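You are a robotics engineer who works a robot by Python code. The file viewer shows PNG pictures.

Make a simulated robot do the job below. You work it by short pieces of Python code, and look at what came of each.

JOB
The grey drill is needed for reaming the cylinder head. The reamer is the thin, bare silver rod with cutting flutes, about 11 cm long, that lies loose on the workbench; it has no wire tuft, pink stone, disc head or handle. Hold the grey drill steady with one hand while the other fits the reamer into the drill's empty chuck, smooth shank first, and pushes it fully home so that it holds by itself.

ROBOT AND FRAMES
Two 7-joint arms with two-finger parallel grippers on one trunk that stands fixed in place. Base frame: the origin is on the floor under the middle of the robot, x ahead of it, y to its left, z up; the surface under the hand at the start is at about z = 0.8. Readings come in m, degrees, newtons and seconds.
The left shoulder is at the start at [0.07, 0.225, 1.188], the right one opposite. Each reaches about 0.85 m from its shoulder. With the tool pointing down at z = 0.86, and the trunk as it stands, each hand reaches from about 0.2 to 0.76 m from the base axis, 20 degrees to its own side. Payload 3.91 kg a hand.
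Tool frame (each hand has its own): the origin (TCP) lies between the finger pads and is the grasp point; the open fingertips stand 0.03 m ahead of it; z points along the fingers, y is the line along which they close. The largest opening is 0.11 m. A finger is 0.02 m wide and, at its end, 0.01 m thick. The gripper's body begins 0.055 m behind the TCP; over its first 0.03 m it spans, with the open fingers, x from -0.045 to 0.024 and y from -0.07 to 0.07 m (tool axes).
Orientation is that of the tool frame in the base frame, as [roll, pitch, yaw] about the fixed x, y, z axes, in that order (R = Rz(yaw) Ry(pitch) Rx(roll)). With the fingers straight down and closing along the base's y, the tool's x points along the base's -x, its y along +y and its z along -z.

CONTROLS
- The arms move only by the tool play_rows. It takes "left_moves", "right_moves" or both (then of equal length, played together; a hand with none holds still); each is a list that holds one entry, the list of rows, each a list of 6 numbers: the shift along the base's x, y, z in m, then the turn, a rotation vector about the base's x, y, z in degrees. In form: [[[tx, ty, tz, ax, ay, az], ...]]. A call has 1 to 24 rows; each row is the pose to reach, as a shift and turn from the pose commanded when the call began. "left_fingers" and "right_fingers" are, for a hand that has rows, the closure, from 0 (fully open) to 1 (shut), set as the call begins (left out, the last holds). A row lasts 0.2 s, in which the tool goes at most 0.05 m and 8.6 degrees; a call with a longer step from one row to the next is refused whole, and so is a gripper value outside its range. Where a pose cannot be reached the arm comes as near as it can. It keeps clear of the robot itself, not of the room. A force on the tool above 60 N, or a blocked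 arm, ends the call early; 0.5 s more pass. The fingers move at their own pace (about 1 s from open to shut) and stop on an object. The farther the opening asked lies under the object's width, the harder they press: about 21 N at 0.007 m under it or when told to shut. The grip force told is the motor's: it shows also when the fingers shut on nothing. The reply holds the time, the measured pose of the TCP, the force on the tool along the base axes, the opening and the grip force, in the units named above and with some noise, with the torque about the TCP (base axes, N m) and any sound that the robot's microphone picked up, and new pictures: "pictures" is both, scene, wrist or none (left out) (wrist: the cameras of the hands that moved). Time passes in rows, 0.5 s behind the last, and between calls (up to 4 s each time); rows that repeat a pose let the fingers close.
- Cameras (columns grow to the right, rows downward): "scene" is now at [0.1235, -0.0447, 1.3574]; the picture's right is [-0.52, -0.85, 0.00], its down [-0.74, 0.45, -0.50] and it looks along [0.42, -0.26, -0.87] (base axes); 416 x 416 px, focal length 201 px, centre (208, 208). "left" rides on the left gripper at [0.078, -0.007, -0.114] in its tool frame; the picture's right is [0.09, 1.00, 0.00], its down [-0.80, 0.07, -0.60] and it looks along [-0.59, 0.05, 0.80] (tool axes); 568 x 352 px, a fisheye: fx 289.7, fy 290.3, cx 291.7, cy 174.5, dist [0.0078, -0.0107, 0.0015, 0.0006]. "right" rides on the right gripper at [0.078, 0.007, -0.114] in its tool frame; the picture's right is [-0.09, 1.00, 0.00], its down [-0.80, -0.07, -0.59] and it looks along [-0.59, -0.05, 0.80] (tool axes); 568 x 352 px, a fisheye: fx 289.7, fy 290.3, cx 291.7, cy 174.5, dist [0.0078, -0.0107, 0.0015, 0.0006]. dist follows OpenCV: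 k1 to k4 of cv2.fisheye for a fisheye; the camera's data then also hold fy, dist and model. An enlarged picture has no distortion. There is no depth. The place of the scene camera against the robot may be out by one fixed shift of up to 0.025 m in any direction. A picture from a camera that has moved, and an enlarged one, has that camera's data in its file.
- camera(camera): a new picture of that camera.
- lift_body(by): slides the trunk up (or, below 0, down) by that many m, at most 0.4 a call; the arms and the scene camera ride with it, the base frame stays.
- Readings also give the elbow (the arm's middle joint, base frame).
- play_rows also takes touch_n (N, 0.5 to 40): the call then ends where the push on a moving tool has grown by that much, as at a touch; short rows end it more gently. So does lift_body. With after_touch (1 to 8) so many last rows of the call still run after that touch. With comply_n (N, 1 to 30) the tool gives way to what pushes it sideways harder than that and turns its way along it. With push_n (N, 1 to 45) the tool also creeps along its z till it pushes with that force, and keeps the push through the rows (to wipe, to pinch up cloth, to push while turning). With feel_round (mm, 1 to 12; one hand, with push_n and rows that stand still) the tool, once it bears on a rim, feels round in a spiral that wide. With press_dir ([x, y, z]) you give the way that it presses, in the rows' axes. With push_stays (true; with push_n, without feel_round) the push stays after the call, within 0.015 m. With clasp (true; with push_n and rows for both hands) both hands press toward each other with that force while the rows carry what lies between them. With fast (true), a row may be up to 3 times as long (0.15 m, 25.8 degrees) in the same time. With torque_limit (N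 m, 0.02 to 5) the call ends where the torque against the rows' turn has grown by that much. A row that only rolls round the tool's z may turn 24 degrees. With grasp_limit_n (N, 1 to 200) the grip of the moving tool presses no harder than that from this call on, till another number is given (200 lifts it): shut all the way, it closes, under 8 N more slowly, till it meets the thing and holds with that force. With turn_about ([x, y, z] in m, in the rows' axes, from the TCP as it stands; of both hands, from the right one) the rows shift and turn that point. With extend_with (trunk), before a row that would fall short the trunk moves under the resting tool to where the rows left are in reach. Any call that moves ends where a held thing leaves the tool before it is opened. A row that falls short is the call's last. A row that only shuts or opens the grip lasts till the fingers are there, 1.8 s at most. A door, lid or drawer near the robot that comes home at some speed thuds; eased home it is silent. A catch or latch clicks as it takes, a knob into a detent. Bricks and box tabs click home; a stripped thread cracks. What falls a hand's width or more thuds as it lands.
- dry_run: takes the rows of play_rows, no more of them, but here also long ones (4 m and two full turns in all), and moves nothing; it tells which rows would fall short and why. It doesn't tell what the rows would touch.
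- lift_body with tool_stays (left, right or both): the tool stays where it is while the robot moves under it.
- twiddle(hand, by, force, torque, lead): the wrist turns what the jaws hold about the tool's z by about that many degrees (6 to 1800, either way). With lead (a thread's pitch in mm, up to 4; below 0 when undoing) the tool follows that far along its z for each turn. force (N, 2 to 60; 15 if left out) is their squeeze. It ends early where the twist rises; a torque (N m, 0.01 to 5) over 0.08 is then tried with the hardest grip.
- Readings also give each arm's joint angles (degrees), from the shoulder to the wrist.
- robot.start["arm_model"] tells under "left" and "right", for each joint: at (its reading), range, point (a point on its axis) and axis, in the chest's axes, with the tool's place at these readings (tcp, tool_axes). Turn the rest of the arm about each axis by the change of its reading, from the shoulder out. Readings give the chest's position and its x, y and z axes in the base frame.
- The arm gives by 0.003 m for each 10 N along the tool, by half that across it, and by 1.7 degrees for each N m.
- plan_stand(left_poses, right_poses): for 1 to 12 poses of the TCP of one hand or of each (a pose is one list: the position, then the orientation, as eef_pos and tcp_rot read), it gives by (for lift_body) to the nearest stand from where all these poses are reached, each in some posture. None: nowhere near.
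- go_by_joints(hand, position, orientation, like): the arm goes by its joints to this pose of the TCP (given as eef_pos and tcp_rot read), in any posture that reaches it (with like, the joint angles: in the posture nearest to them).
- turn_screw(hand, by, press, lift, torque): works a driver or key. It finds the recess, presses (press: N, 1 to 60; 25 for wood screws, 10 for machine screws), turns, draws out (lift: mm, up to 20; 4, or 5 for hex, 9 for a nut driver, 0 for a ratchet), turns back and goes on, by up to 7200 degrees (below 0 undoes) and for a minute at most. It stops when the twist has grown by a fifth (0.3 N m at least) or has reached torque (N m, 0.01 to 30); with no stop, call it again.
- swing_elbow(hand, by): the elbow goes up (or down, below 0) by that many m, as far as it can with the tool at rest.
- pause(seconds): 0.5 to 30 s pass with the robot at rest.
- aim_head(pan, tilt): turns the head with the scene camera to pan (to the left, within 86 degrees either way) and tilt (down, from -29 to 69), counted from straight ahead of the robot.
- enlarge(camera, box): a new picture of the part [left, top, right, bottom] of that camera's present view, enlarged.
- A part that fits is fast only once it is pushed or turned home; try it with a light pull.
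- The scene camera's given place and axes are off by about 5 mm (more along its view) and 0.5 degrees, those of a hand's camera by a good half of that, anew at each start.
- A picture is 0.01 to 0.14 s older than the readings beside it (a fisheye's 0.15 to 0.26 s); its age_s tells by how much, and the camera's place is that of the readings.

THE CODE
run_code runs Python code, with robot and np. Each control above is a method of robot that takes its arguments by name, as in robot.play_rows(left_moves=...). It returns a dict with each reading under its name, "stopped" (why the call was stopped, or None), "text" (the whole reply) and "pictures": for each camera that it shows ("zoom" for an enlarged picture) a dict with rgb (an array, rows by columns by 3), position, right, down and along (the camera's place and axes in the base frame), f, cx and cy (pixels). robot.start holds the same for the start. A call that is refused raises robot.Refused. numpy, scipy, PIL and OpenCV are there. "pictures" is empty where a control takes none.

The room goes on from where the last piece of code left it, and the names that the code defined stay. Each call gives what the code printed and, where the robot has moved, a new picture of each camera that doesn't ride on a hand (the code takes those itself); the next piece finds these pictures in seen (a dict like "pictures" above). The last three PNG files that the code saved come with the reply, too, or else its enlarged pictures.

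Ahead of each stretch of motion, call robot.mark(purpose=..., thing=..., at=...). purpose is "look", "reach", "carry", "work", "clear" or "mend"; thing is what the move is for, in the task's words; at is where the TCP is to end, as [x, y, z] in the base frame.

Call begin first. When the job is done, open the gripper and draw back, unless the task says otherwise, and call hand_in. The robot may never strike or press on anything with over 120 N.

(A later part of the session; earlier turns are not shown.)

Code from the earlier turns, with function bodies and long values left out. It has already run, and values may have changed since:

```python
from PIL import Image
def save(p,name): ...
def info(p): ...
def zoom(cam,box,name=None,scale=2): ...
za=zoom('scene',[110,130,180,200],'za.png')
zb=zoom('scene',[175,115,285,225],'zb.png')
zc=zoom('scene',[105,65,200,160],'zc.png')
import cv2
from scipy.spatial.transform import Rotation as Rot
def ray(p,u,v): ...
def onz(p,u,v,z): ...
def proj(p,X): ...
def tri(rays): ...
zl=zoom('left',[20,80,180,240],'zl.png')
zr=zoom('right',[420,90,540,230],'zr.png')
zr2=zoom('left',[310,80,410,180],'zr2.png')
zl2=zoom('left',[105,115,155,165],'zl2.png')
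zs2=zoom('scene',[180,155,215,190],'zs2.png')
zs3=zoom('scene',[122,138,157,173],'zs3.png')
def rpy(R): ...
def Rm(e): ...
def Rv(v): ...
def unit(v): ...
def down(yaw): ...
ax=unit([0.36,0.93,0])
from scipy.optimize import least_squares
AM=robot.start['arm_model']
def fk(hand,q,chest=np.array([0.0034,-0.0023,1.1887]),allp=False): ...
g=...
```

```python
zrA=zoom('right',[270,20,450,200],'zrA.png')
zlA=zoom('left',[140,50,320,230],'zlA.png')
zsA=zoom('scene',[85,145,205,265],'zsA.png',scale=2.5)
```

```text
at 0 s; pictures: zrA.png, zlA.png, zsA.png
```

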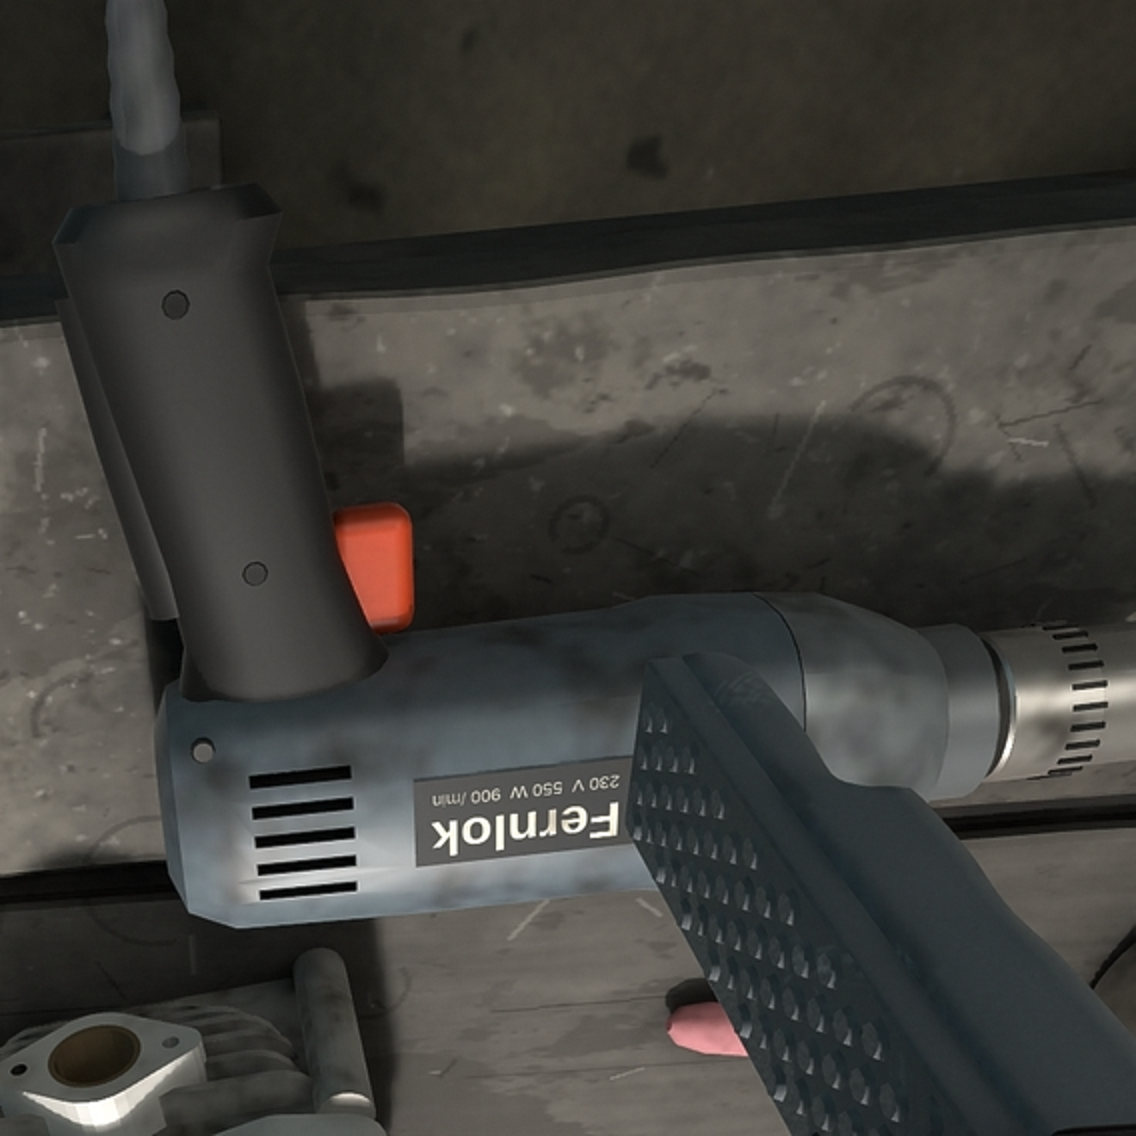

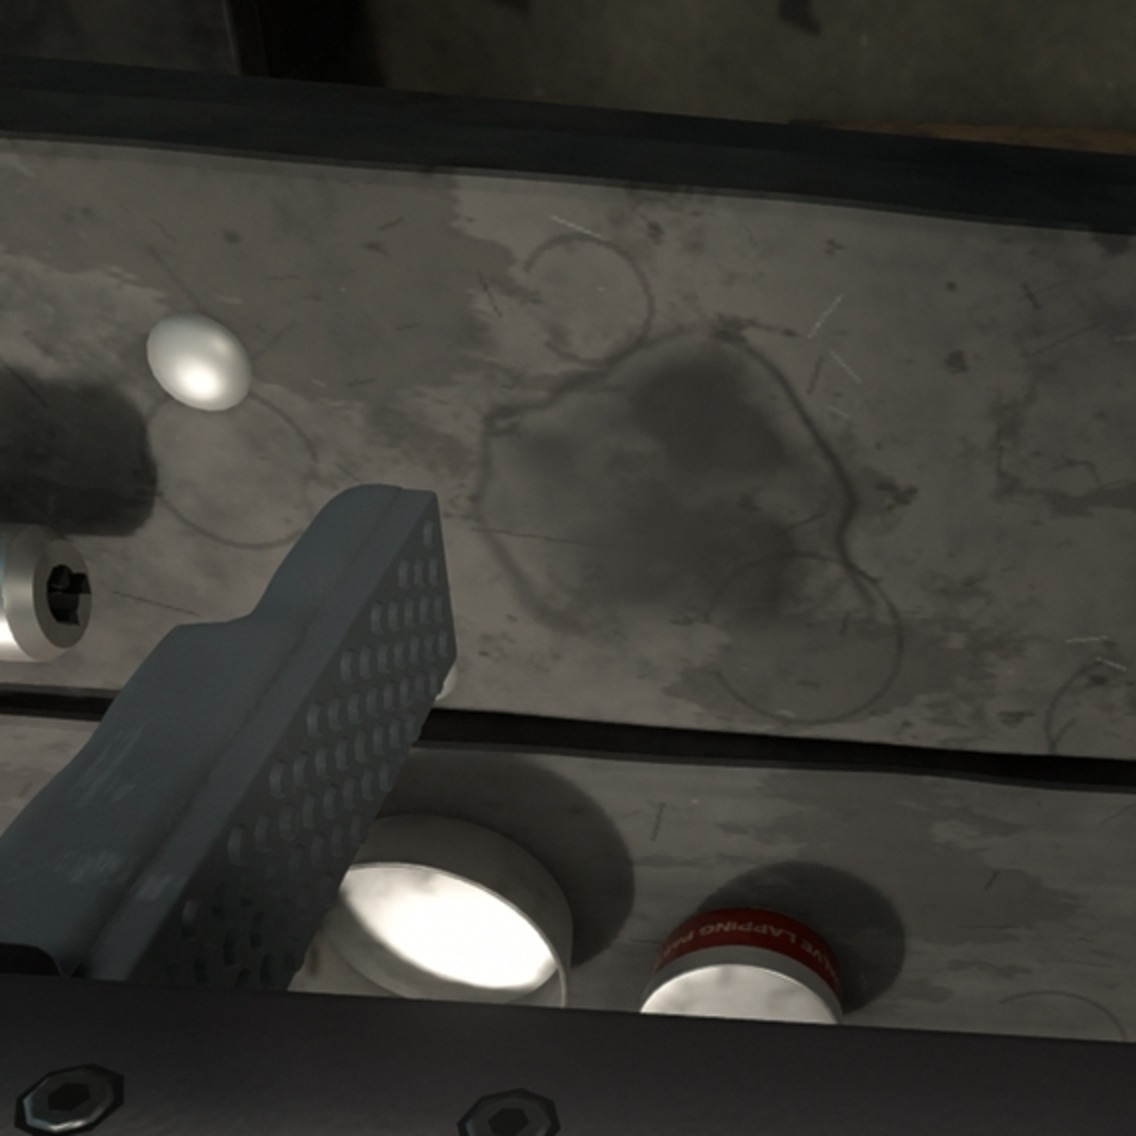

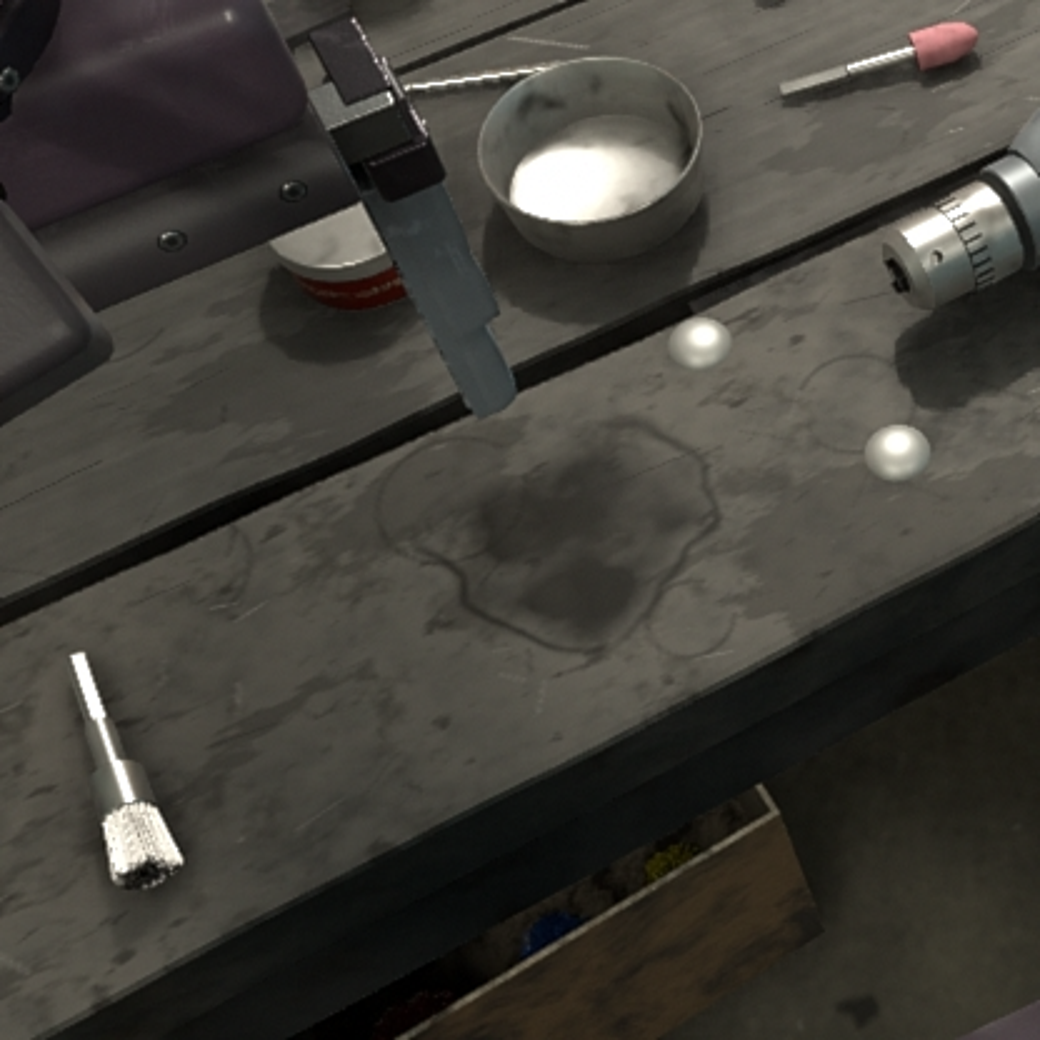

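```python
for z,c,s in [(za,'scene',2),(zb,'scene',2),(zc,'scene',2),(zs2,'scene',2),(zs3,'scene',2),(zsA,'scene',2.5),(zl,'left',2),(zl2,'left',2),(zr2,'left',2),(zlA,'left',2),(zr,'right',2),(zrA,'right',2)]:
    z['cam']=c; z['s']=s
CAL={'scene':np.zeros(6),'left':np.zeros(6),'right':np.zeros(6)}
def cor(p,cal=None):
    c=(cal or CAL)[p['cam']]
    A=np.array([p['right'],p['down'],p['along']]).T
    U,_,V=np.linalg.svd(A); A=U@V
    q=dict(p); q['position']=np.array(p['position'])+A@c[:3]
    B=A@Rot.from_rotvec(c[3:]).as_matrix()
    q['right'],q['down'],q['along']=B.T
    return q
def px(p,u,v): s=p.get('s',1); return ((u+0.5)/s-0.5+0.5,(v+0.5)/s-0.5+0.5)
def cray(p,u,v): return ray(cor(p),*px(p,u,v))
def cz(p,u,v,z): return onz(cor(p),*px(p,u,v),z)
def cproj(p,X): return proj(cor(p),X)*p.get('s',1)-0.5
OBS={
'dome1':[(zl,1040,355),(zb,103,621),(zr,482,97),(zlA,199,362),(zsA,898,452)],
'dome2':[(za,663,649),(zr,526,410),(zsA,700,342)],
'key':[(zl2,575,573),(zs2,310,468),(zr,341,357)],
'screw1':[(zrA,255,573),(zb,594,330),(zl,160,330)],
'screw2':[(zrA,176,304),(zb,697,411)],
'labA':[(zrA,414,779),(zb,479,262),(zl,301,500)],
'labB':[(zrA,416,866),(zb,452,227),(zl,333,561)],
'labC':[(zb,385,307),(zl,467,506)],
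'labD':[(zb,357,273),(zl,495,567)],
'pink':[(zrA,667,1025),(zb,173,257),(zl,803,712)],
'brush':[(zr2,406,876),(zsA,79,654)],
'stain1':[(zlA,727,325),(zsA,594,655)],
'spot':[(zlA,956,360),(zsA,442,722)],
'notch':[(zr,453,465),(za,655,610)],
'scr':[(zrA,528,920),(zl,684,617)],
}
TABLE=['stain1','spot','notch','scr']
def bundle(OBS,TABLE,zt_prior=(0.8,0.01)):
    names=list(OBS)
    X0=[tri([cray(*o) for o in OBS[n]])[0] for n in names]
    def unpack(x): return {'scene':x[:6],'left':x[6:12],'right':x[12:18]},x[18],x[19:].reshape(-1,3)
    def res(x,verbose=False):
        cal,zt,X=unpack(x); r=[]; cache={}
        for n,Xi in zip(names,X):
            rr=[]
            for p,u,v in OBS[n]:
                if id(p) not in cache: cache[id(p)]=cor(p,cal)
                o,d=ray(cache[id(p)],*px(p,u,v)); e=np.cross(Xi-o,d); dist=np.linalg.norm(Xi-o)
                r+=list(e/(0.0003+0.0005*dist)); rr.append(round(1000*np.linalg.norm(e),2))
            if n in TABLE: r.append((Xi[2]-zt)/0.0005)
            if verbose: print(n,Xi,[float(a) for a in rr])
        r+=list(cal['scene'][:3]/0.015)+list(cal['scene'][3:]/0.009)
        for h in ['left','right']: r+=list(cal[h][:3]/0.003)+list(cal[h][3:]/0.005)
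        r.append((zt-zt_prior[0])/zt_prior[1])
        return np.array(r)
    x0=np.concatenate([CAL['scene'],CAL['left'],CAL['right'],[0.8],np.ravel(X0)])
    s=least_squares(res,x0,x_scale=0.001)
    res(s.x,True); cal,zt,X=unpack(s.x); print(cal,zt,s.cost)
    return cal,zt,dict(zip(names,X))
CAL,ZT,PTS=bundle(OBS,TABLE)
print('shank end',cz(zr,595,935,ZT+.0035), cz(zr,520,912,ZT+.0035))
print('flute start',cz(zs3,288,401,ZT+.0035),'flute end',cz(zs3,657,347,ZT+.0035))
print('bowl rim', [cz(za,u,v,ZT+0.035) for u,v in [(360,385),(665,350),(525,256),(490,484)]])
print('bowl rim r', [cz(zr,u,v,ZT+0.035) for u,v in [(646,700),(550,624),(475,855),(325,738)]])
print('tin', [cz(zr,u,v,ZT+0.03) for u,v in [(785,775),(660,820),(913,735)]])
print('can1 base',cz(zc,265,640,ZT),'box',cz(zc,412,615,ZT),cz(zc,507,577,ZT),'can2',cz(zc,570,555,ZT),'ratchet',cz(zc,590,665,ZT+.012))
print('stone',cz(zc,615,795,ZT+.003),'file',cz(za,170,175,ZT+.003))
print('head',cz(zb,378,230,ZT),cz(zb,255,125,ZT), tri([cray(zb,359,77),cray(zl,416,787)]))
```

```text
dome1 [ 0.4507 -0.1832  0.804 ] [0.38, 0.6, 0.35, 0.45, 0.55]
dome2 [ 0.5338 -0.142   0.8056] [0.21, 0.02, 0.23]
key [ 0.4918 -0.2258  0.8473] [0.14, 0.41, 0.24]
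screw1 [ 0.4497 -0.437   0.8414] [0.22, 0.23, 0.16]
screw2 [ 0.3923 -0.4513  0.8344] [0.33, 0.63]
labA [ 0.4951 -0.4027  0.8624] [0.16, 0.23, 0.39]
labB [ 0.5166 -0.4022  0.8659] [0.35, 0.6, 0.33]
labC [ 0.4948 -0.353   0.8606] [0.37, 0.27]
labD [ 0.5161 -0.3521  0.8636] [0.21, 0.15]
pink [ 0.6163 -0.3128  0.8126] [0.24, 0.45, 0.59]
brush [0.523  0.1004 0.8066] [0.43, 0.66]
stain1 [ 0.433  -0.0541  0.7994] [0.77, 1.2]
spot [0.437  0.0017 0.7993] [0.18, 0.28]
notch [ 0.5534 -0.1481  0.7986] [1.01, 1.14]
scr [ 0.5807 -0.3557  0.7997] [0.89, 0.9]
{'scene': array([ 0.0155,  0.0115,  0.0075,  0.0107, -0.0076, -0.0009]), 'left': array([-0.0001, -0.001 , -0.0019,  0.0037, -0.0048,  0.0047]), 'right': array([0.0008, 0.0017, 0.0017, 0.0003, 0.0078, 0.0033])} 0.7992450690810727 21.671229325599885
shank end [ 0.742  -0.0374  0.8027] [ 0.7282 -0.0674  0.8027]
flute start [ 0.7225 -0.1004  0.8027] flute end [ 0.7032 -0.1542  0.8027]
bowl rim [array([ 0.6422, -0.1031,  0.8342]), array([ 0.6088, -0.1836,  0.8342]), array([ 0.665 , -0.1642,  0.8342]), array([ 0.5884, -0.1204,  0.8342])]
bowl rim r [array([ 0.6118, -0.0984,  0.8342]), array([ 0.5829, -0.1354,  0.8342]), array([ 0.6676, -0.1237,  0.8342]), array([ 0.6174, -0.1829,  0.8342])]
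tin [array([ 0.6484, -0.0402,  0.8292]), array([ 0.6632, -0.0689,  0.8292]), array([ 0.6362, -0.0109,  0.8292])]
can1 base [ 0.8109 -0.1374  0.7992] box [ 0.7915 -0.2009  0.7992] [ 0.7925 -0.2489  0.7992] can2 [ 0.7911 -0.2806  0.7992] ratchet [ 0.7057 -0.2514  0.8112]
stone [ 0.6387 -0.2289  0.8022] file [ 0.7938 -0.0873  0.8022]
head [ 0.5905 -0.4177  0.7992] [ 0.6915 -0.4058  0.7992] (array([ 0.6084, -0.4129,  0.8789]), [0.0009465230894828378, 0.0009465230894830163])
at 0 s; pictures: none, as the robot has not moved
```

```python
CH0=np.array([0.0034,-0.0023,1.1887])+np.array([0.003,-0.0015,-0.0055])
def ik(hand,P,R,q0,dz=0,w=1e-4):
    lo,hi=np.array(AM[hand]['range']).T; ch=CH0+[0,0,dz]; q0=np.clip(q0,lo+.01,hi-.01)
    def f(q):
        p,T=fk(hand,q,ch)
        return np.concatenate([(p-P),0.2*Rot.from_matrix(T@R.T).as_rotvec(),w*np.radians(q-q0)*10])
    s=least_squares(f,q0,bounds=(lo,hi),x_scale=10)
    return s.x,np.linalg.norm(s.fun[:3]),np.degrees(np.linalg.norm(s.fun[3:6])/0.2)
ax=unit([0.335,0.942,0]); SE=np.array([0.742,-0.041,0.803])
qr0=np.array(robot.start['right_joint angles']); ql0=np.array(robot.start['left_joint angles'])
for s_ in [0.025,0.04]:
  for pit in [20,25,30,35]:
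    for dz in [-0.08,-0.12,-0.16,-0.2]:
        R=Rv(np.cross([0,0,-1],ax)*pit)@down(70.4)
        g=SE-ax*s_; g[2]=0.8
        p=g-R[:,2]*0.03+R[:,0]*0.009
        q,e,ea=ik('right',p,R,np.array([60,70,0,40,-60,50,20.]),dz)
        print(s_,pit,dz,p,np.round(q),round(e*1000,1),round(ea,1))
```

```text
0.025 20 -0.08 [ 0.733  -0.0663  0.8313] [ 82. -12.  25.   2.  27. -72.  89.] 0.0 0.0
0.025 20 -0.12 [ 0.733  -0.0663  0.8313] [ 86. -13.  25.   2.  35. -75.  83.] 0.0 0.0
0.025 20 -0.16 [ 0.733  -0.0663  0.8313] [ 74. -15.  13.  28.  21. -92.  98.] 0.0 0.0
0.025 20 -0.2 [ 0.733  -0.0663  0.8313] [ 78. -15.  13.  27.  20. -96. 100.] 0.0 0.0
0.025 25 -0.08 [ 0.7321 -0.0688  0.831 ] [  94.   -1. -144.   27.  -23.   56.  -90.] 0.0 0.0
0.025 25 -0.12 [ 0.7321 -0.0688  0.831 ] [  99.    0. -143.   31.  -26.   57.  -91.] 0.0 0.0
0.025 25 -0.16 [ 0.7321 -0.0688  0.831 ] [ 104.    1. -143.   33.  -27.   60.  -89.] 0.0 0.0
0.025 25 -0.2 [ 0.7321 -0.0688  0.831 ] [ 108.    0. -145.   33.  -25.   63.  -86.] 0.0 0.0
0.025 30 -0.08 [ 0.7312 -0.0713  0.8305] [  94.    4. -135.   31.  -27.   51.  -98.] 0.0 0.0
0.025 30 -0.12 [ 0.7312 -0.0713  0.8305] [  99.    5. -134.   34.  -31.   52.  -98.] 0.0 0.0
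0.025 30 -0.16 [ 0.7312 -0.0713  0.8305] [ 103.    5. -134.   36.  -32.   55.  -96.] 0.0 0.0
0.025 30 -0.2 [ 0.7312 -0.0713  0.8305] [ 108.    5. -136.   37.  -31.   58.  -93.] 0.0 0.0
0.025 35 -0.08 [ 0.7303 -0.0738  0.8297] [  93.    8. -126.   34.  -30.   47. -103.] 0.0 0.0
0.025 35 -0.12 [ 0.7303 -0.0738  0.8297] [  97.   10. -125.   37.  -33.   48. -104.] 0.0 0.0
0.025 35 -0.16 [ 0.7303 -0.0738  0.8297] [ 102.   10. -126.   39.  -35.   50. -102.] 0.0 0.0
0.025 35 -0.2 [ 0.7303 -0.0738  0.8297] [ 106.   10. -128.   40.  -35.   53. -100.] 0.0 0.0
0.04 20 -0.08 [ 0.728  -0.0804  0.8313] [ 82. -12.  29.   2.  38. -70.  77.] 0.0 0.0
0.04 20 -0.12 [ 0.728  -0.0804  0.8313] [ 68. -14.  13.  33.  17. -92.  99.] 0.0 0.0
0.04 20 -0.16 [ 0.728  -0.0804  0.8313] [ 70. -14.  12.  35.  16. -96. 101.] 0.0 0.0
0.04 20 -0.2 [ 0.728  -0.0804  0.8313] [ 74. -14.  12.  35.  17. -99. 102.] 0.0 0.0
0.04 25 -0.08 [ 0.7271 -0.0829  0.831 ] [  96.    2. -140.   31.  -28.   54.  -96.] 0.0 0.0
0.04 25 -0.12 [ 0.7271 -0.0829  0.831 ] [ 101.    3. -140.   34.  -31.   55.  -96.] 0.0 0.0
0.04 25 -0.16 [ 0.7271 -0.0829  0.831 ] [ 105.    3. -141.   36.  -31.   58.  -94.] 0.0 0.0
0.04 25 -0.2 [ 0.7271 -0.0829  0.831 ] [ 109.    3. -143.   37.  -29.   62.  -90.] 0.0 0.0
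0.04 30 -0.08 [ 0.7262 -0.0855  0.8305] [  95.    7. -131.   34.  -31.   49. -102.] 0.0 0.0
0.04 30 -0.12 [ 0.7262 -0.0855  0.8305] [  99.    8. -131.   37.  -34.   50. -102.] 0.0 0.0
0.04 30 -0.16 [ 0.7262 -0.0855  0.8305] [ 104.    8. -132.   39.  -35.   53. -100.] 0.0 0.0
0.04 30 -0.2 [ 0.7262 -0.0855  0.8305] [ 108.    8. -134.   40.  -34.   57.  -97.] 0.0 0.0
0.04 35 -0.08 [ 0.7253 -0.088   0.8297] [  93.   11. -124.   37.  -33.   46. -107.] 0.0 0.0
0.04 35 -0.12 [ 0.7253 -0.088   0.8297] [  97.   13. -123.   40.  -37.   46. -107.] 0.0 0.0
0.04 35 -0.16 [ 0.7253 -0.088   0.8297] [ 102.   13. -123.   41.  -39.   48. -106.] 0.0 0.0
0.04 35 -0.2 [ 0.7253 -0.088   0.8297] [ 106.   13. -125.   42.  -38.   52. -103.] 0.0 0.0
at 0 s; pictures: none, as the robot has not moved
```

```python
LAST=robot.start
def pose(h,r=None):
    r=r or LAST; return np.array(r[h+'_eef_pos'],float),Rm(r[h+'_tcp_rot'])
CMD={h:pose(h) for h in ['left','right']}
def row(h,P,R):
    P0,R0=CMD[h]; return [float(a) for a in list(np.array(P)-P0)+list(Rot.from_matrix(R@R0.T).as_rotvec(degrees=True))]
def dry(**paths):
    return robot.dry_run(**{h+'_moves':[[row(h,*w) for w in ws]] for h,ws in paths.items()})['text']
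for yaw in [70.4,250.4]:
  for pit in [20,25,30]:
    for dz in [0,-0.08,-0.14]:
        R=Rv(np.cross([0,0,-1],ax)*pit)@down(yaw)
        g=SE-ax*0.03; g[2]=0.8
        p=g-R[:,2]*0.03+R[:,0]*0.009*(1 if yaw<100 else -1)-[0,0,dz]
        print(yaw,pit,dz,dry(right=[(p-R[:,2]*0.08+[-0.02,0,0],R),(p,R)]))
```

```text
70.4 20 0 right hand would fall short: row 1, 2 (row 1: joint 1, 7 at its end (1 is at the shoulder); short by 0.27 m and 59.0 degrees; the last pose is in reach with the trunk moved by -0.05 m; with extend_with the robot looks for a place from which the rows are in reach)
70.4 20 -0.08 right hand would fall short: row 1, 2 (row 1: joint 5, 7 at its end (1 is at the shoulder); short by 0.256 m and 59.0 degrees; another posture of the arm reaches the last pose; with extend_with the robot looks for a place from which the rows are in reach)
70.4 20 -0.14 right hand would fall short: row 1, 2 (row 1: joint 5, 7 at its end (1 is at the shoulder); short by 0.252 m and 58.0 degrees; another posture of the arm reaches the last pose; with extend_with the robot looks for a place from which the rows are in reach)
70.4 25 0 right hand would fall short: row 1, 2 (row 1: joint 1, 7 at its end (1 is at the shoulder); short by 0.26 m and 58.0 degrees; the last pose is in reach with the trunk moved by -0.05 m; with extend_with the robot looks for a place from which the rows are in reach)
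70.4 25 -0.08 right hand would fall short: row 1, 2 (row 1: joint 5, 7 at its end (1 is at the shoulder); short by 0.243 m and 56.0 degrees; another posture of the arm reaches the last pose; with extend_with the robot looks for a place from which the rows are in reach)
70.4 25 -0.14 right hand would fall short: row 1, 2 (row 1: joint 5, 7 at its end (1 is at the shoulder); short by 0.24 m and 56.0 degrees; another posture of the arm reaches the last pose; with extend_with the robot looks for a place from which the rows are in reach)
70.4 30 0 right hand would fall short: row 1, 2 (row 1: joint 1, 7 at its end (1 is at the shoulder); short by 0.251 m and 58.0 degrees; another posture of the arm reaches the last pose; with extend_with the robot looks for a place from which the rows are in reach)
70.4 30 -0.08 right hand would fall short: row 1, 2 (row 1: joint 1, 5, 7 at its end (1 is at the shoulder); short by 0.228 m and 55.0 degrees; another posture of the arm reaches the last pose; with extend_with the robot looks for a place from which the rows are in reach)
70.4 30 -0.14 right hand would fall short: row 1, 2 (row 1: joint 5, 7 at its end (1 is at the shoulder); short by 0.225 m and 55.0 degrees; another posture of the arm reaches the last pose; with extend_with the robot looks for a place from which the rows are in reach)
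250.4 20 0 right hand would fall short: row 1, 2 (row 1: joint 1, 2 at its end (1 is at the shoulder); short by 0.149 m and 22.0 degrees; the last pose is in reach with the trunk moved by -0.05 m; with extend_with the robot looks for a place from which the rows are in reach)
250.4 20 -0.08 right hand would fall short: row 1, 2 (row 1: joint 1, 2 at its end (1 is at the shoulder); short by 0.133 m and 20.0 degrees; another posture of the arm reaches the last pose; with extend_with the robot looks for a place from which the rows are in reach)
250.4 20 -0.14 right hand would fall short: row 1, 2 (row 1: joint 1, 2 at its end (1 is at the shoulder); short by 0.135 m and 21.0 degrees; another posture of the arm reaches the last pose; with extend_with the robot looks for a place from which the rows are in reach)
250.4 25 0 right hand would fall short: row 1, 2 (row 1: joint 1, 2 at its end (1 is at the shoulder); short by 0.125 m and 19.0 degrees; another posture of the arm reaches the last pose; with extend_with the robot looks for a place from which the rows are in reach)
250.4 25 -0.08 right hand would fall short: row 1, 2 (row 1: joint 1, 2 at its end (1 is at the shoulder); short by 0.107 m and 17.0 degrees; another posture of the arm reaches the last pose; with extend_with the robot looks for a place from which the rows are in reach)
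250.4 25 -0.14 right hand would fall short: row 1, 2 (row 1: joint 1, 2 at its end (1 is at the shoulder); short by 0.106 m and 17.0 degrees; another posture of the arm reaches the last pose; with extend_with the robot looks for a place from which the rows are in reach)
250.4 30 0 right hand would fall short: row 1, 2 (row 1: joint 1, 2 at its end (1 is at the shoulder); short by 0.106 m and 16.0 degrees; another posture of the arm reaches the last pose; with extend_with the robot looks for a place from which the rows are in reach)
250.4 30 -0.08 right hand would fall short: row 1, 2 (row 1: joint 1, 2 at its end (1 is at the shoulder); short by 0.081 m and 13.0 degrees; another posture of the arm reaches the last pose; with extend_with the robot looks for a place from which the rows are in reach)
250.4 30 -0.14 right hand would fall short: row 1, 2 (row 1: joint 1, 2 at its end (1 is at the shoulder); short by 0.077 m and 13.0 degrees; another posture of the arm reaches the last pose; with extend_with the robot looks for a place from which the rows are in reach)
at 0 s; pictures: scene
```

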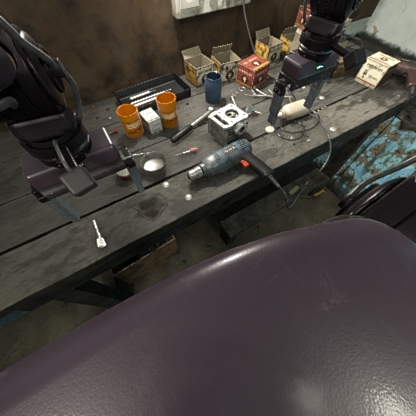

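```python
import time
from scipy.spatial import cKDTree
def rodr(a,t):
    K=np.array([[0,-a[2],a[1]],[a[2],0,-a[0]],[-a[1],a[0],0]]); return np.eye(3)+np.sin(t)*K+(1-np.cos(t))*K@K
MA={h:(np.array([unit(a) for a in AM[h]['axis']]),np.array(AM[h]['point']),np.array(AM[h]['at']),np.array(AM[h]['range']),np.array(AM[h]['tcp']),np.array(AM[h]['tool_axes']).T) for h in AM if h in('left','right')}
def fkj(h,q,dz=0):
    A,Pn,at,rg,tcp,ta=MA[h]; R=np.eye(3); t=CH0+[0,0,dz]; pts=[];axs=[]
    for i in range(7):
        pts.append(R@Pn[i]+t); axs.append(R@A[i]); Ri=rodr(A[i],np.radians(q[i]-at[i]))
        t=R@(Pn[i]-Ri@Pn[i])+t; R=R@Ri
    P=R@tcp+t; pts=np.array(pts); axs=np.array(axs)
    return P,R@ta,np.vstack([np.cross(axs,P-pts).T,0.2*axs.T]),pts
def ik2(h,P,R,q,dz=0,n=60,null=0.15):
    rg=MA[h][3]; q=np.array(q,float); mid=rg.mean(1); half=(rg[:,1]-rg[:,0])/2
    for k in range(n):
        p,T,J,pts=fkj(h,q,dz)
        e=np.concatenate([P-p,0.2*Rot.from_matrix(R@T.T).as_rotvec()])
        Ji=J.T@np.linalg.inv(J@J.T+1e-5*np.eye(6))
        dq=Ji@e
        if k<n-6: dq+=(np.eye(7)-Ji@J)@(-null*((q-mid)/half)**5)
        m=np.abs(dq).max(); dq*=min(1,0.15/max(m,1e-9))
        q=np.clip(q+np.degrees(dq),rg[:,0],rg[:,1])
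    return q,np.linalg.norm(e),pts
def margin(h,q): rg=MA[h][3]; return np.minimum(q-rg[:,0],rg[:,1]-q).min()
def boxpts(x,y,z,d=0.008):
    g=[np.linspace(a,b,max(2,int((b-a)/d)+1)) for a,b in (x,y,z)]
    G=np.stack(np.meshgrid(*g,indexing='ij'),-1); m=np.ones(G.shape[:3],bool); m[1:-1,1:-1,1:-1]=False
    return G[m]
BODY=np.vstack([boxpts((-.045,.024),(-.07,.07),(-.085,-.055)),boxpts((-.05,.04),(-.075,.075),(-.135,-.085)),boxpts((.04,.11),(-.028,.028),(-.15,-.1)),boxpts((-.045,.045),(-.045,.045),(-.24,-.135))])
def fing(op): return np.vstack([boxpts((-.01,.01),(op/2,op/2+.012),(-.055,.03),.004),boxpts((-.01,.01),(-op/2-.012,-op/2),(-.055,.03),.004)])
def handR(d,phi,b):
    # d: shank direction; phi: azimuth of hand's back about the rod from up toward left; b: angle of tool z to d ; camera on shank side
    up=unit(np.array([0,0,1.])-d*d[2]); lf=np.cross(up,d); n=np.cos(np.radians(phi))*up+np.sin(np.radians(phi))*lf
    b=np.radians(b); z=np.cos(b)*d-np.sin(b)*n; x=np.sin(b)*d+np.cos(b)*n
    return np.array([x,np.cross(z,x),z]).T
DZ=-0.10
Rp=handR(ax,0,65); g=SE-ax*0.028; g[2]=0.8; Pp=g-Rp[:,2]*0.03+Rp[:,0]*0.009
qp,e,pts=ik2('right',Pp,Rp,[100,3,-138,34,-30,54,-96],DZ); print('pick',qp.round(),e,pts[3],pts[4])
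Ri=handR(np.array([0,-1.,0]),0,40); Pi=np.array([0.505,-0.13,0.833])-Ri[:,2]*0.012
qi,e,pts=ik2('left',Pi,Ri,ql0,DZ,150); print('ins',qi.round(),e,pts[3],pts[4])
for yaw in [90,270]:
    qd,e,pts=ik2('right',np.array([0.505,-0.345,0.84]),down(yaw),list(qp[:6])+[0],DZ,150); print('drill',yaw,qd.round(),e,pts[3])
t=time.time()
H=np.array([0.52,-0.04,0.97])
for az in [10,-20,-45]:
  for el in [0,25]:
    for pl,pr in [(0,-100),(30,-70),(50,-50),(70,-30),(60,-60),(30,-90)]:
        d=Rv([0,0,az])@Rv([0,el,0])@np.array([1.,0,0])
        RR=handR(d,pr,65); PR=H-RR[:,2]*0.028+RR[:,0]*0.006
        RL=handR(d,pl,40); PL=H-d*0.058-RL[:,2]*0.012
        cl=cKDTree(np.vstack([BODY,fing(.006)])@RR.T+PR); c1=cl.query(BODY@RL.T+PL)[0].min(); c2=cl.query(fing(.03)@RL.T+PL)[0].min()
        q1,e1,p1=ik2('right',PR,RR,qp,DZ); q2,e2,p2=ik2('left',PL,RL,qi,DZ)
        print(az,el,pl,pr,'clr %.3f %.3f'%(c1,c2),'R',q1.round().astype(int),'%.3f'%e1,'L',q2.round().astype(int),'%.3f'%e2,'marg %d %d'%(margin('right',q1),margin('left',q2)))
print(time.time()-t)
```

```text
pick [  95.   -2. -137.   24.  -36.   56. -102.] 1.0730518278386578e-14 [ 0.3723 -0.2049  1.0943] [ 0.6445 -0.1326  1.0462]
ins [  81.   24.  -91.   89.  -40.   14. -113.] 1.5480897480753747e-16 [0.352  0.3257 1.0405] [0.4885 0.076  1.015 ]
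drill 90 [ 116.   55. -123.   92.  -78.   14. -145.] 2.5076391171790663e-16 [ 0.2464 -0.461   1.1563]
drill 270 [ 113.   55. -119.   92.  -80.   13.   34.] 3.707638912673737e-16 [ 0.2463 -0.4632  1.1488]
10 0 0 -100 clr 0.022 0.019 R [ 29  53 -39 107 -17  34 -27] 0.000 L [ 143  -11 -111  111  -75    0   37] 0.000 marg 36 9
10 0 30 -70 clr 0.022 0.019 R [ 67  63 -65 113 -31  22 -25] 0.000 L [ 134    5 -108  124  -70  -25   55] 0.000 marg 31 13
10 0 50 -50 clr 0.022 0.019 R [ 88  58 -76 113 -47  14 -25] 0.000 L [ 33  16 -44 132 -45 -84 -43] 0.000 marg 31 11
10 0 70 -30 clr 0.022 0.019 R [108  47 -90 111 -60  10 -22] 0.000 L [ 47  34 -79 135  36 -64 -74] 0.000 marg 24 8
10 0 60 -60 clr 0.041 0.020 R [ 78  61 -71 113 -39  18 -25] 0.000 L [ 50  33 -65 135 -16 -74 -38] 0.000 marg 30 8
10 0 30 -90 clr 0.041 0.020 R [ 42  60 -50 110 -18  30 -25] 0.000 L [ 134    5 -108  124  -70  -25   55] 0.000 marg 34 13
10 25 0 -100 clr 0.022 0.019 R [ 33  55 -36 111 -29  25  -3] 0.000 L [ 140   -1 -110   99  -70   23   17] 0.000 marg 33 13
10 25 30 -70 clr 0.022 0.019 R [ 77  56 -68 103 -48  30  -7] 0.000 L [ 129   18 -101  113  -66    2   39] 0.000 marg 36 18
10 25 50 -50 clr 0.022 0.019 R [102  46 -89  96 -58  35 -12] 0.000 L [118  28 -94 122 -64 -15  50] 0.000 marg 26 19
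10 25 70 -30 clr 0.022 0.019 R [ 119   32 -106   89  -64   40  -19] 0.000 L [101  34 -83 129 -63 -35  57] 0.000 marg 19 14
10 25 60 -60 clr 0.041 0.020 R [ 91  52 -79 100 -53  32 -10] 0.000 L [111  31 -89 126 -63 -24  54] 0.000 marg 30 17
10 25 30 -90 clr 0.041 0.020 R [ 48  58 -47 109 -34  27  -3] 0.000 L [ 129   18 -101  113  -66    2   39] 0.000 marg 35 18
-20 0 0 -100 clr 0.022 0.019 R [ 33  63 -63 127  21  -4 -31] 0.000 L [ 125   22 -103  128  -67  -24   -3] 0.000 marg 17 15
-20 0 30 -70 clr 0.022 0.019 R [ 68  68 -71 132 -21 -21 -10] 0.000 L [ 89  45 -76 132 -56 -29 -19] 0.000 marg 11 12
-20 0 50 -50 clr 0.022 0.019 R [ 92  56 -78 127 -53 -19   8] 0.000 L [ 66  54 -63 133 -39 -24 -27] 0.000 marg 16 10
-20 0 70 -30 clr 0.022 0.019 R [119  39 -98 118 -66  -6  18] 0.000 L [ 50  58 -59 132 -20 -15 -30] 0.000 marg 18 11
-20 0 60 -60 clr 0.041 0.020 R [ 79  63 -73 131 -39 -22   0] 0.000 L [ 58  57 -61 133 -29 -19 -29] 0.000 marg 13 11
-20 0 30 -90 clr 0.041 0.020 R [ 44  67 -67 130  11 -12 -26] 0.000 L [ 89  45 -76 132 -56 -29 -19] 0.000 marg 14 12
-20 25 0 -100 clr 0.022 0.019 R [ 36  65 -57 131   5 -15   0] 0.000 L [ 133   17 -105  109  -67   15  -15] 0.000 marg 12 16
-20 25 30 -70 clr 0.022 0.019 R [ 72  64 -65 125 -39  -6  18] 0.000 L [116  35 -92 115 -62   9  -3] 0.000 marg 18 22
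-20 25 50 -50 clr 0.022 0.019 R [ 97  53 -81 115 -57   6  20] 0.000 L [ 99  45 -79 119 -58   3   3] 0.000 marg 27 24
-20 25 70 -30 clr 0.022 0.019 R [ 118   38 -100  102  -64   22   15] 0.000 L [ 78  51 -63 124 -50  -4   8] 0.000 marg 19 19
-20 25 60 -60 clr 0.041 0.020 R [ 84  59 -71 120 -50   0  20] 0.000 L [ 89  48 -71 122 -55   0   6] 0.000 marg 23 22
-20 25 30 -90 clr 0.041 0.020 R [ 48  68 -60 131 -10 -14   8] 0.000 L [116  35 -92 115 -62   9  -3] 0.000 marg 13 22
-45 0 0 -100 clr 0.022 0.019 R [ 26  44 -70 131  51 -26 -66] 0.000 L [ 97  48 -81 128 -57 -17 -57] 0.000 marg 13 16
-45 0 30 -70 clr 0.022 0.019 R [ 71  53 -72 137 -38 -62  14] 0.000 L [ 80  55 -70 122 -47   2 -53] 0.000 marg 7 22
-45 0 50 -50 clr 0.022 0.019 R [ 119   35 -101  128  -69  -31   59] 0.000 L [ 69  57 -64 118 -40  14 -46] 0.000 marg 14 26
-45 0 70 -30 clr 0.022 0.019 R [ 133   22 -110  115  -71   -4   54] 0.000 L [ 56  56 -57 114 -32  24 -38] 0.000 marg 13 29
-45 0 60 -60 clr 0.041 0.020 R [103  43 -91 133 -67 -47  52] 0.000 L [ 63  57 -61 116 -36  19 -42] 0.000 marg 11 28
-45 0 30 -90 clr 0.041 0.020 R [ 38  49 -76 134  48 -42 -63] 0.000 L [ 80  55 -70 122 -47   2 -53] 0.000 marg 9 22
-45 25 0 -100 clr 0.022 0.019 R [ 31  44 -69 135  47 -45 -43] 0.000 L [ 126   28 -101  109  -65   16  -48] 0.000 marg 9 19
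-45 25 30 -70 clr 0.022 0.019 R [ 80  55 -71 133 -52 -40  47] 0.000 L [113  38 -93 105 -60  25 -36] 0.000 marg 10 23
-45 25 50 -50 clr 0.022 0.019 R [106  48 -87 123 -63 -13  53] 0.000 L [100  45 -84 105 -56  28 -27] 0.000 marg 21 27
-45 25 70 -30 clr 0.022 0.019 R [ 122   36 -101  108  -67   11   46] 0.000 L [ 84  49 -71 107 -51  28 -16] 0.000 marg 17 32
-45 25 60 -60 clr 0.041 0.020 R [ 95  52 -79 129 -60 -26  53] 0.000 L [ 93  47 -78 106 -54  28 -22] 0.000 marg 15 29
-45 25 30 -90 clr 0.041 0.020 R [ 47  56 -71 138  17 -55 -11] 0.000 L [113  38 -93 105 -60  25 -36] 0.000 marg 6 23
1.2696330547332764
at 0 s; pictures: none, as the robot has not moved
```

```python
H=np.array([0.53,-0.04,0.97]); dH=Rv([0,0,-25])@Rv([0,25,0])@np.array([1.,0,0])
RL=handR(dH,55,40); PL=H-dH*0.058-RL[:,2]*0.012
RR=handR(dH,-60,65); PR=H-RR[:,2]*0.028+RR[:,0]*0.006
up=np.array([0,0,0.10])
PW=PL-RL[:,2]*0.15
print(PL,PW,RL,PR,RR)
print(ik2('left',PW,RL,ql0,DZ)[:2],ik2('left',PL,RL,ql0,DZ)[:2],ik2('right',PR,RR,qp,DZ)[:2])
print(dry(left=[(PW+up,RL),(PL+up,RL),(Pi+up+[0,0.04,0.02],Ri),(Pi+up,Ri),(Pi+up-[0,0.05,0],Ri)]))
S=cor(dict(robot.start['pictures']['scene'],cam='scene'))
im=np.ascontiguousarray(S['rgb']).astype(np.uint8).copy()
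for X in (np.vstack([BODY,fing(.03)])@RL.T+PW+up)[::3]:
    u,v=proj(S,X); cv2.circle(im,(int(u),int(v)),0,(0,255,0),-1)
Image.fromarray(im).resize((832,832)).save('o.png')
```

```text
[ 0.4792 -0.0093  1.0024] [0.4394 0.0964 1.1011] [[ 0.9615  0.0713  0.2655]
 [ 0.244  -0.6661 -0.7048]
 [ 0.1266  0.7424 -0.6579]] [ 0.5199 -0.062   0.9854] [[ 0.6707 -0.543   0.5053]
 [-0.7166 -0.2985  0.6304]
 [-0.1915 -0.7849 -0.5893]]
(array([ 133.1785,   65.9969, -100.5041,  122.1668,  -49.8435,   32.9249,
          2.7141]), np.float64(3.1078745662228617e-16)) (array([ 164.6574,   -8.38  , -147.    ,   94.3142,   69.2514,   50.5737,
       -172.    ]), np.float64(0.4406837659908894)) (array([ 84.7906,  57.7946, -71.8193, 120.5579, -50.3349,  -5.606 ,
        23.7866]), np.float64(3.01928472705831e-16))
left hand would fall short: row 1, 2, 3 (row 1: joint 1, 7 at its end (1 is at the shoulder); short by 0.16 m and 146.0 degrees; another posture of the arm reaches the last pose; with extend_with the robot looks for a place from which the rows are in reach)
at 0 s; pictures: scene, o.png
```

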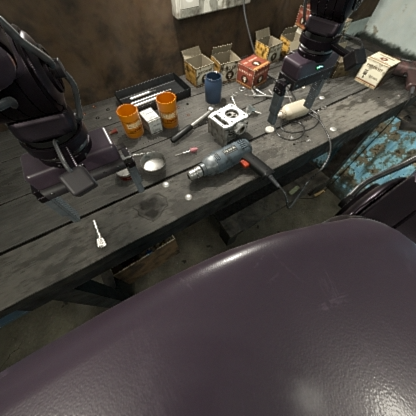

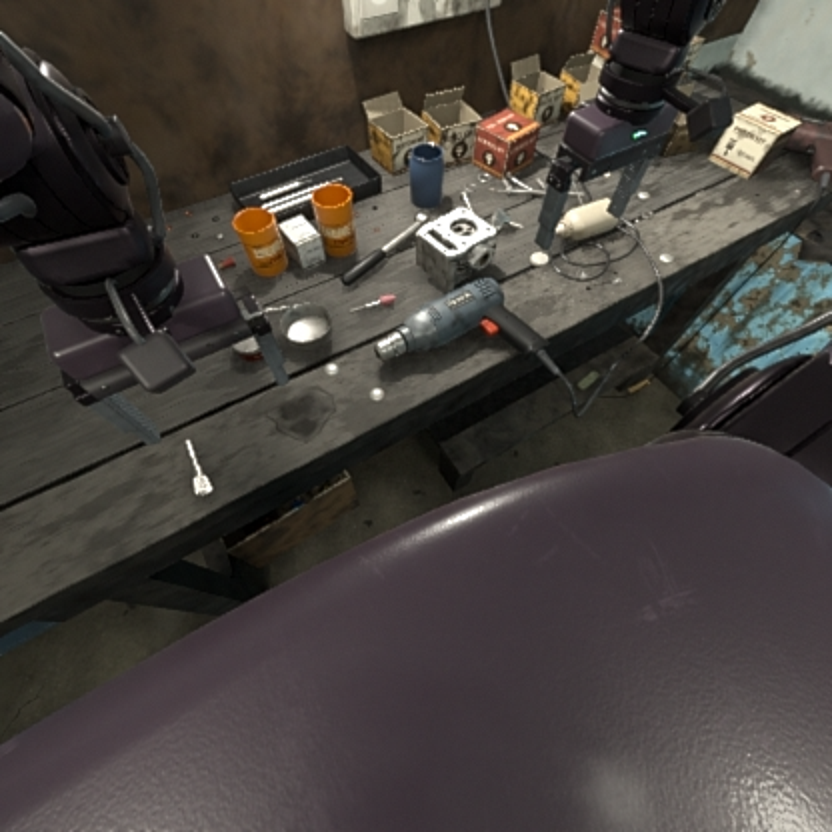

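```python
H=np.array([0.55,-0.05,0.97]); dH=Rv([0,0,-35])@Rv([0,20,0])@np.array([1.,0,0])
RL=handR(dH,50,40); PL=H-dH*0.058-RL[:,2]*0.012
RR=handR(dH,-62,65); PR=H-RR[:,2]*0.028+RR[:,0]*0.006
PW=PL-RL[:,2]*0.07+[0,0.09,0]
print(PL,PW,RL,PR,RR,row('left',PW,RL))
print(ik2('left',PW,RL,ql0,DZ)[:2],ik2('left',PL,RL,ql0,DZ)[:2],ik2('right',PR,RR,qp,DZ)[:2])
print(dry(left=[(PW+up,RL),(PL+up,RL),(Pi+up+[0,0.04,0.02],Ri),(Pi+up,Ri),(Pi+up-[0,0.05,0],Ri)]))
```

```text
[ 0.5031 -0.0099  0.9976] [0.4897 0.1315 1.0432] [[ 0.9693 -0.1541  0.1915]
 [ 0.0376 -0.6768 -0.7352]
 [ 0.2429  0.7198 -0.6503]] [ 0.5346 -0.0693  0.9845] [[ 0.5392 -0.5167  0.6651]
 [-0.8331 -0.2114  0.5112]
 [-0.1235 -0.8297 -0.5444]] [0.11505354446871613, 0.13174640253463754, -0.01564143091390746, -21.014713368477633, 70.48214045650099, 160.12305373112608]
(array([104.4717,  65.7814, -81.6647, 110.8762, -58.5529,  32.6795,
       -29.8315]), np.float64(6.299883150449444e-17)) (array([ 94.1182,  44.6636, -78.6681, 108.2351, -52.8967,  14.1264,
       -21.0799]), np.float64(5.04256688857174e-16)) (array([ 83.6331,  56.6816, -72.1089, 123.4999, -50.1558, -20.9009,
        28.3986]), np.float64(3.711360816640063e-16))
every row is in reach
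at 0 s; pictures: scene
```

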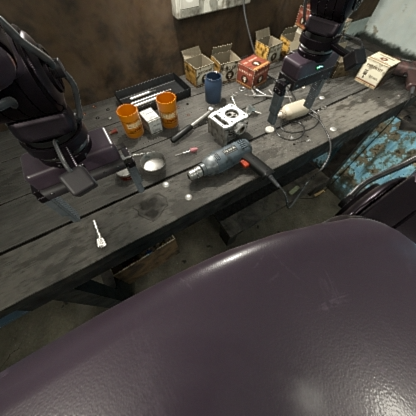

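```python
def interp(A,B,t):
    return A[0]+(B[0]-A[0])*t, Rot.from_rotvec(Rot.from_matrix(B[1]@A[1].T).as_rotvec()*t).as_matrix()@A[1]
def prof(n,ease=True):
    v=np.ones(n)
    if ease and n>=4:
        v[0]=v[-1]=0.45
        if n>=8: v[1]=v[-2]=0.85
    return np.cumsum(v)/v.sum()
def bez(ws,t):
    ws=list(ws)
    while len(ws)>1: ws=[interp(a,b,t) for a,b in zip(ws[:-1],ws[1:])]
    return ws[0]
def path(h,ctrl,n,ease=True):
    ws=[CMD[h]]+[(np.array(p,float),R) for p,R in ctrl]
    return [bez(ws,t) for t in prof(n,ease)]
def show(r,hands=('left','right')):
    print('t',r.get('t'),'stopped',r['stopped'],'chest',r.get('chest position'))
    for h in hands:
        print(h,r[h+'_eef_pos'],r[h+'_tcp_rot'],'F',r[h+'_ft_force'],'T',r[h+'_torque'],'op',r[h+'_opening'],r[h+'_grip_force'],'q',r[h+'_joint angles'],'el',r[h+'_elbow'])
        P,R=pose(h,r); print('   err mm',(P-CMD[h][0])*1000,'deg',Rot.from_matrix(R@CMD[h][1].T).as_rotvec(degrees=True))
    known=('t:','left_','right_','chest','trunk','head')
    for l in r['text'].splitlines():
        if not l.startswith(known): print('  |',l)
def play(paths,**kw):
    global LAST
    r=robot.play_rows(**{h+'_moves':[[row(h,*w) for w in ws]] for h,ws in paths.items()},**kw)
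    LAST=r
    for h,ws in paths.items():
        CMD[h]=ws[-1] if not r['stopped'] else pose(h,r)
    show(r,list(paths)); return r
def closure(op): return float(1-op/0.11)
def zoom(cam,box,name=None,scale=2):
    r=robot.enlarge(camera=cam,box=[int(round(b)) for b in box]); z=r['pictures']['zoom']; z['cam']=cam; z['s']=scale
    if name:
        im=Image.fromarray(np.asarray(z['rgb']).astype(np.uint8))
        im.resize((int(im.width*scale),int(im.height*scale)),Image.BICUBIC).save(name)
    return z
def snap(cam,name=None,scale=2):
    z=robot.camera(camera=cam)['pictures'][cam]; z['cam']=cam; z['s']=scale
    if name:
        im=Image.fromarray(np.asarray(z['rgb']).astype(np.uint8))
        im.resize((int(im.width*scale),int(im.height*scale)),Image.BICUBIC).save(name)
    return z
def zoomat(cam,X,half,name=None,scale=2):
    p=snap(cam); u,v=proj(cor(p),X); Hh,W=p['rgb'].shape[:2]
    u=int(np.clip(u,half,W-half)); v=int(np.clip(v,half,Hh-half))
    return zoom(cam,[u-half,v-half,u+half,v+half],name,scale)
tgt=PW+up
robot.mark(purpose='reach',thing='reamer (receiving hand gets ready)',at=[float(a) for a in tgt])
r=play({'left':path('left',[(tgt,RL)],24)},left_fingers=closure(0.032))
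zs4=zoomat('scene',[0.72,-0.1,0.803],30,'zs4.png',2.5)
```

```text
t 5.8 stopped None chest [0.0039, -0.0007, 1.1894]
left [0.4894, 0.1314, 1.1467] [132.4, -14.2, 2.0] F [-1.0, 0.3, 0.0] T [0.02, -0.01, 0.0] op 0.0317 0.1 q [104.5, 66.0, -81.5, 111.4, -58.4, 32.4, -29.9] el [0.2046, 0.4896, 1.2282]
   err mm [-0.2535 -0.1464  3.5414] deg [ 0.3033 -0.1334 -0.1491]
  | left joints allow a turn about the tool's z of: [140.0, -200.0]
at 6 s; pictures: scene, zs4.png
```

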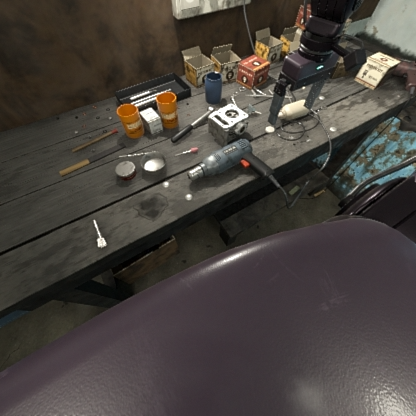

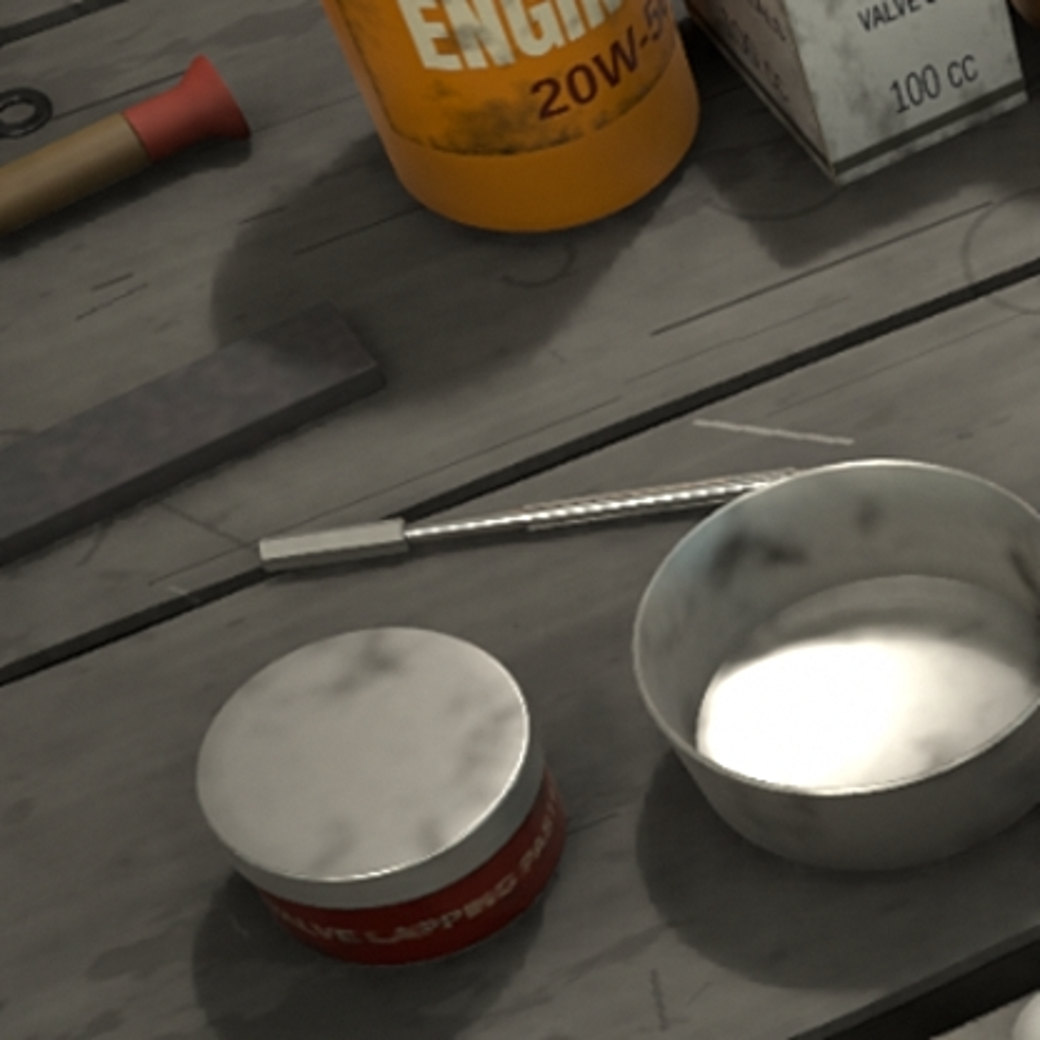

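```python
for nm,u,v in [('end',262,556),('shoulder',406,536),('flute',527,518),('tip',797,481)]:
    print(nm,cz(zs4,u,v,ZT+.0032))
for i in range(4):
    r=robot.camera(camera='left'); print({k:v for k,v in r.items() if k in('t','left_eef_pos','left_tcp_rot','right_eef_pos')}, r['pictures']['left']['position'],r['pictures']['left']['along'])
print(r['text'])
L1=snap('left','L1.png')
zs5=zoom('scene',[200,60,330,190],'zs5.png',2.5)
zs6=zoom('scene',[0,100,130,230],'zs6.png',2)
```

```text
end [ 0.7416 -0.0481  0.8024]
shoulder [ 0.7312 -0.0764  0.8024]
flute [ 0.7227 -0.1004  0.8024]
tip [ 0.7027 -0.1542  0.8024]
{} [0.544  0.2213 1.2341] [-0.4283 -0.6455 -0.6324]
{} [0.544  0.2213 1.2341] [-0.4283 -0.6455 -0.6324]
{} [0.544  0.2213 1.2341] [-0.4283 -0.6455 -0.6324]
{} [0.544  0.2213 1.2341] [-0.4283 -0.6455 -0.6324]
taken
at 6 s; pictures: L1.png, zs5.png, zs6.png
```

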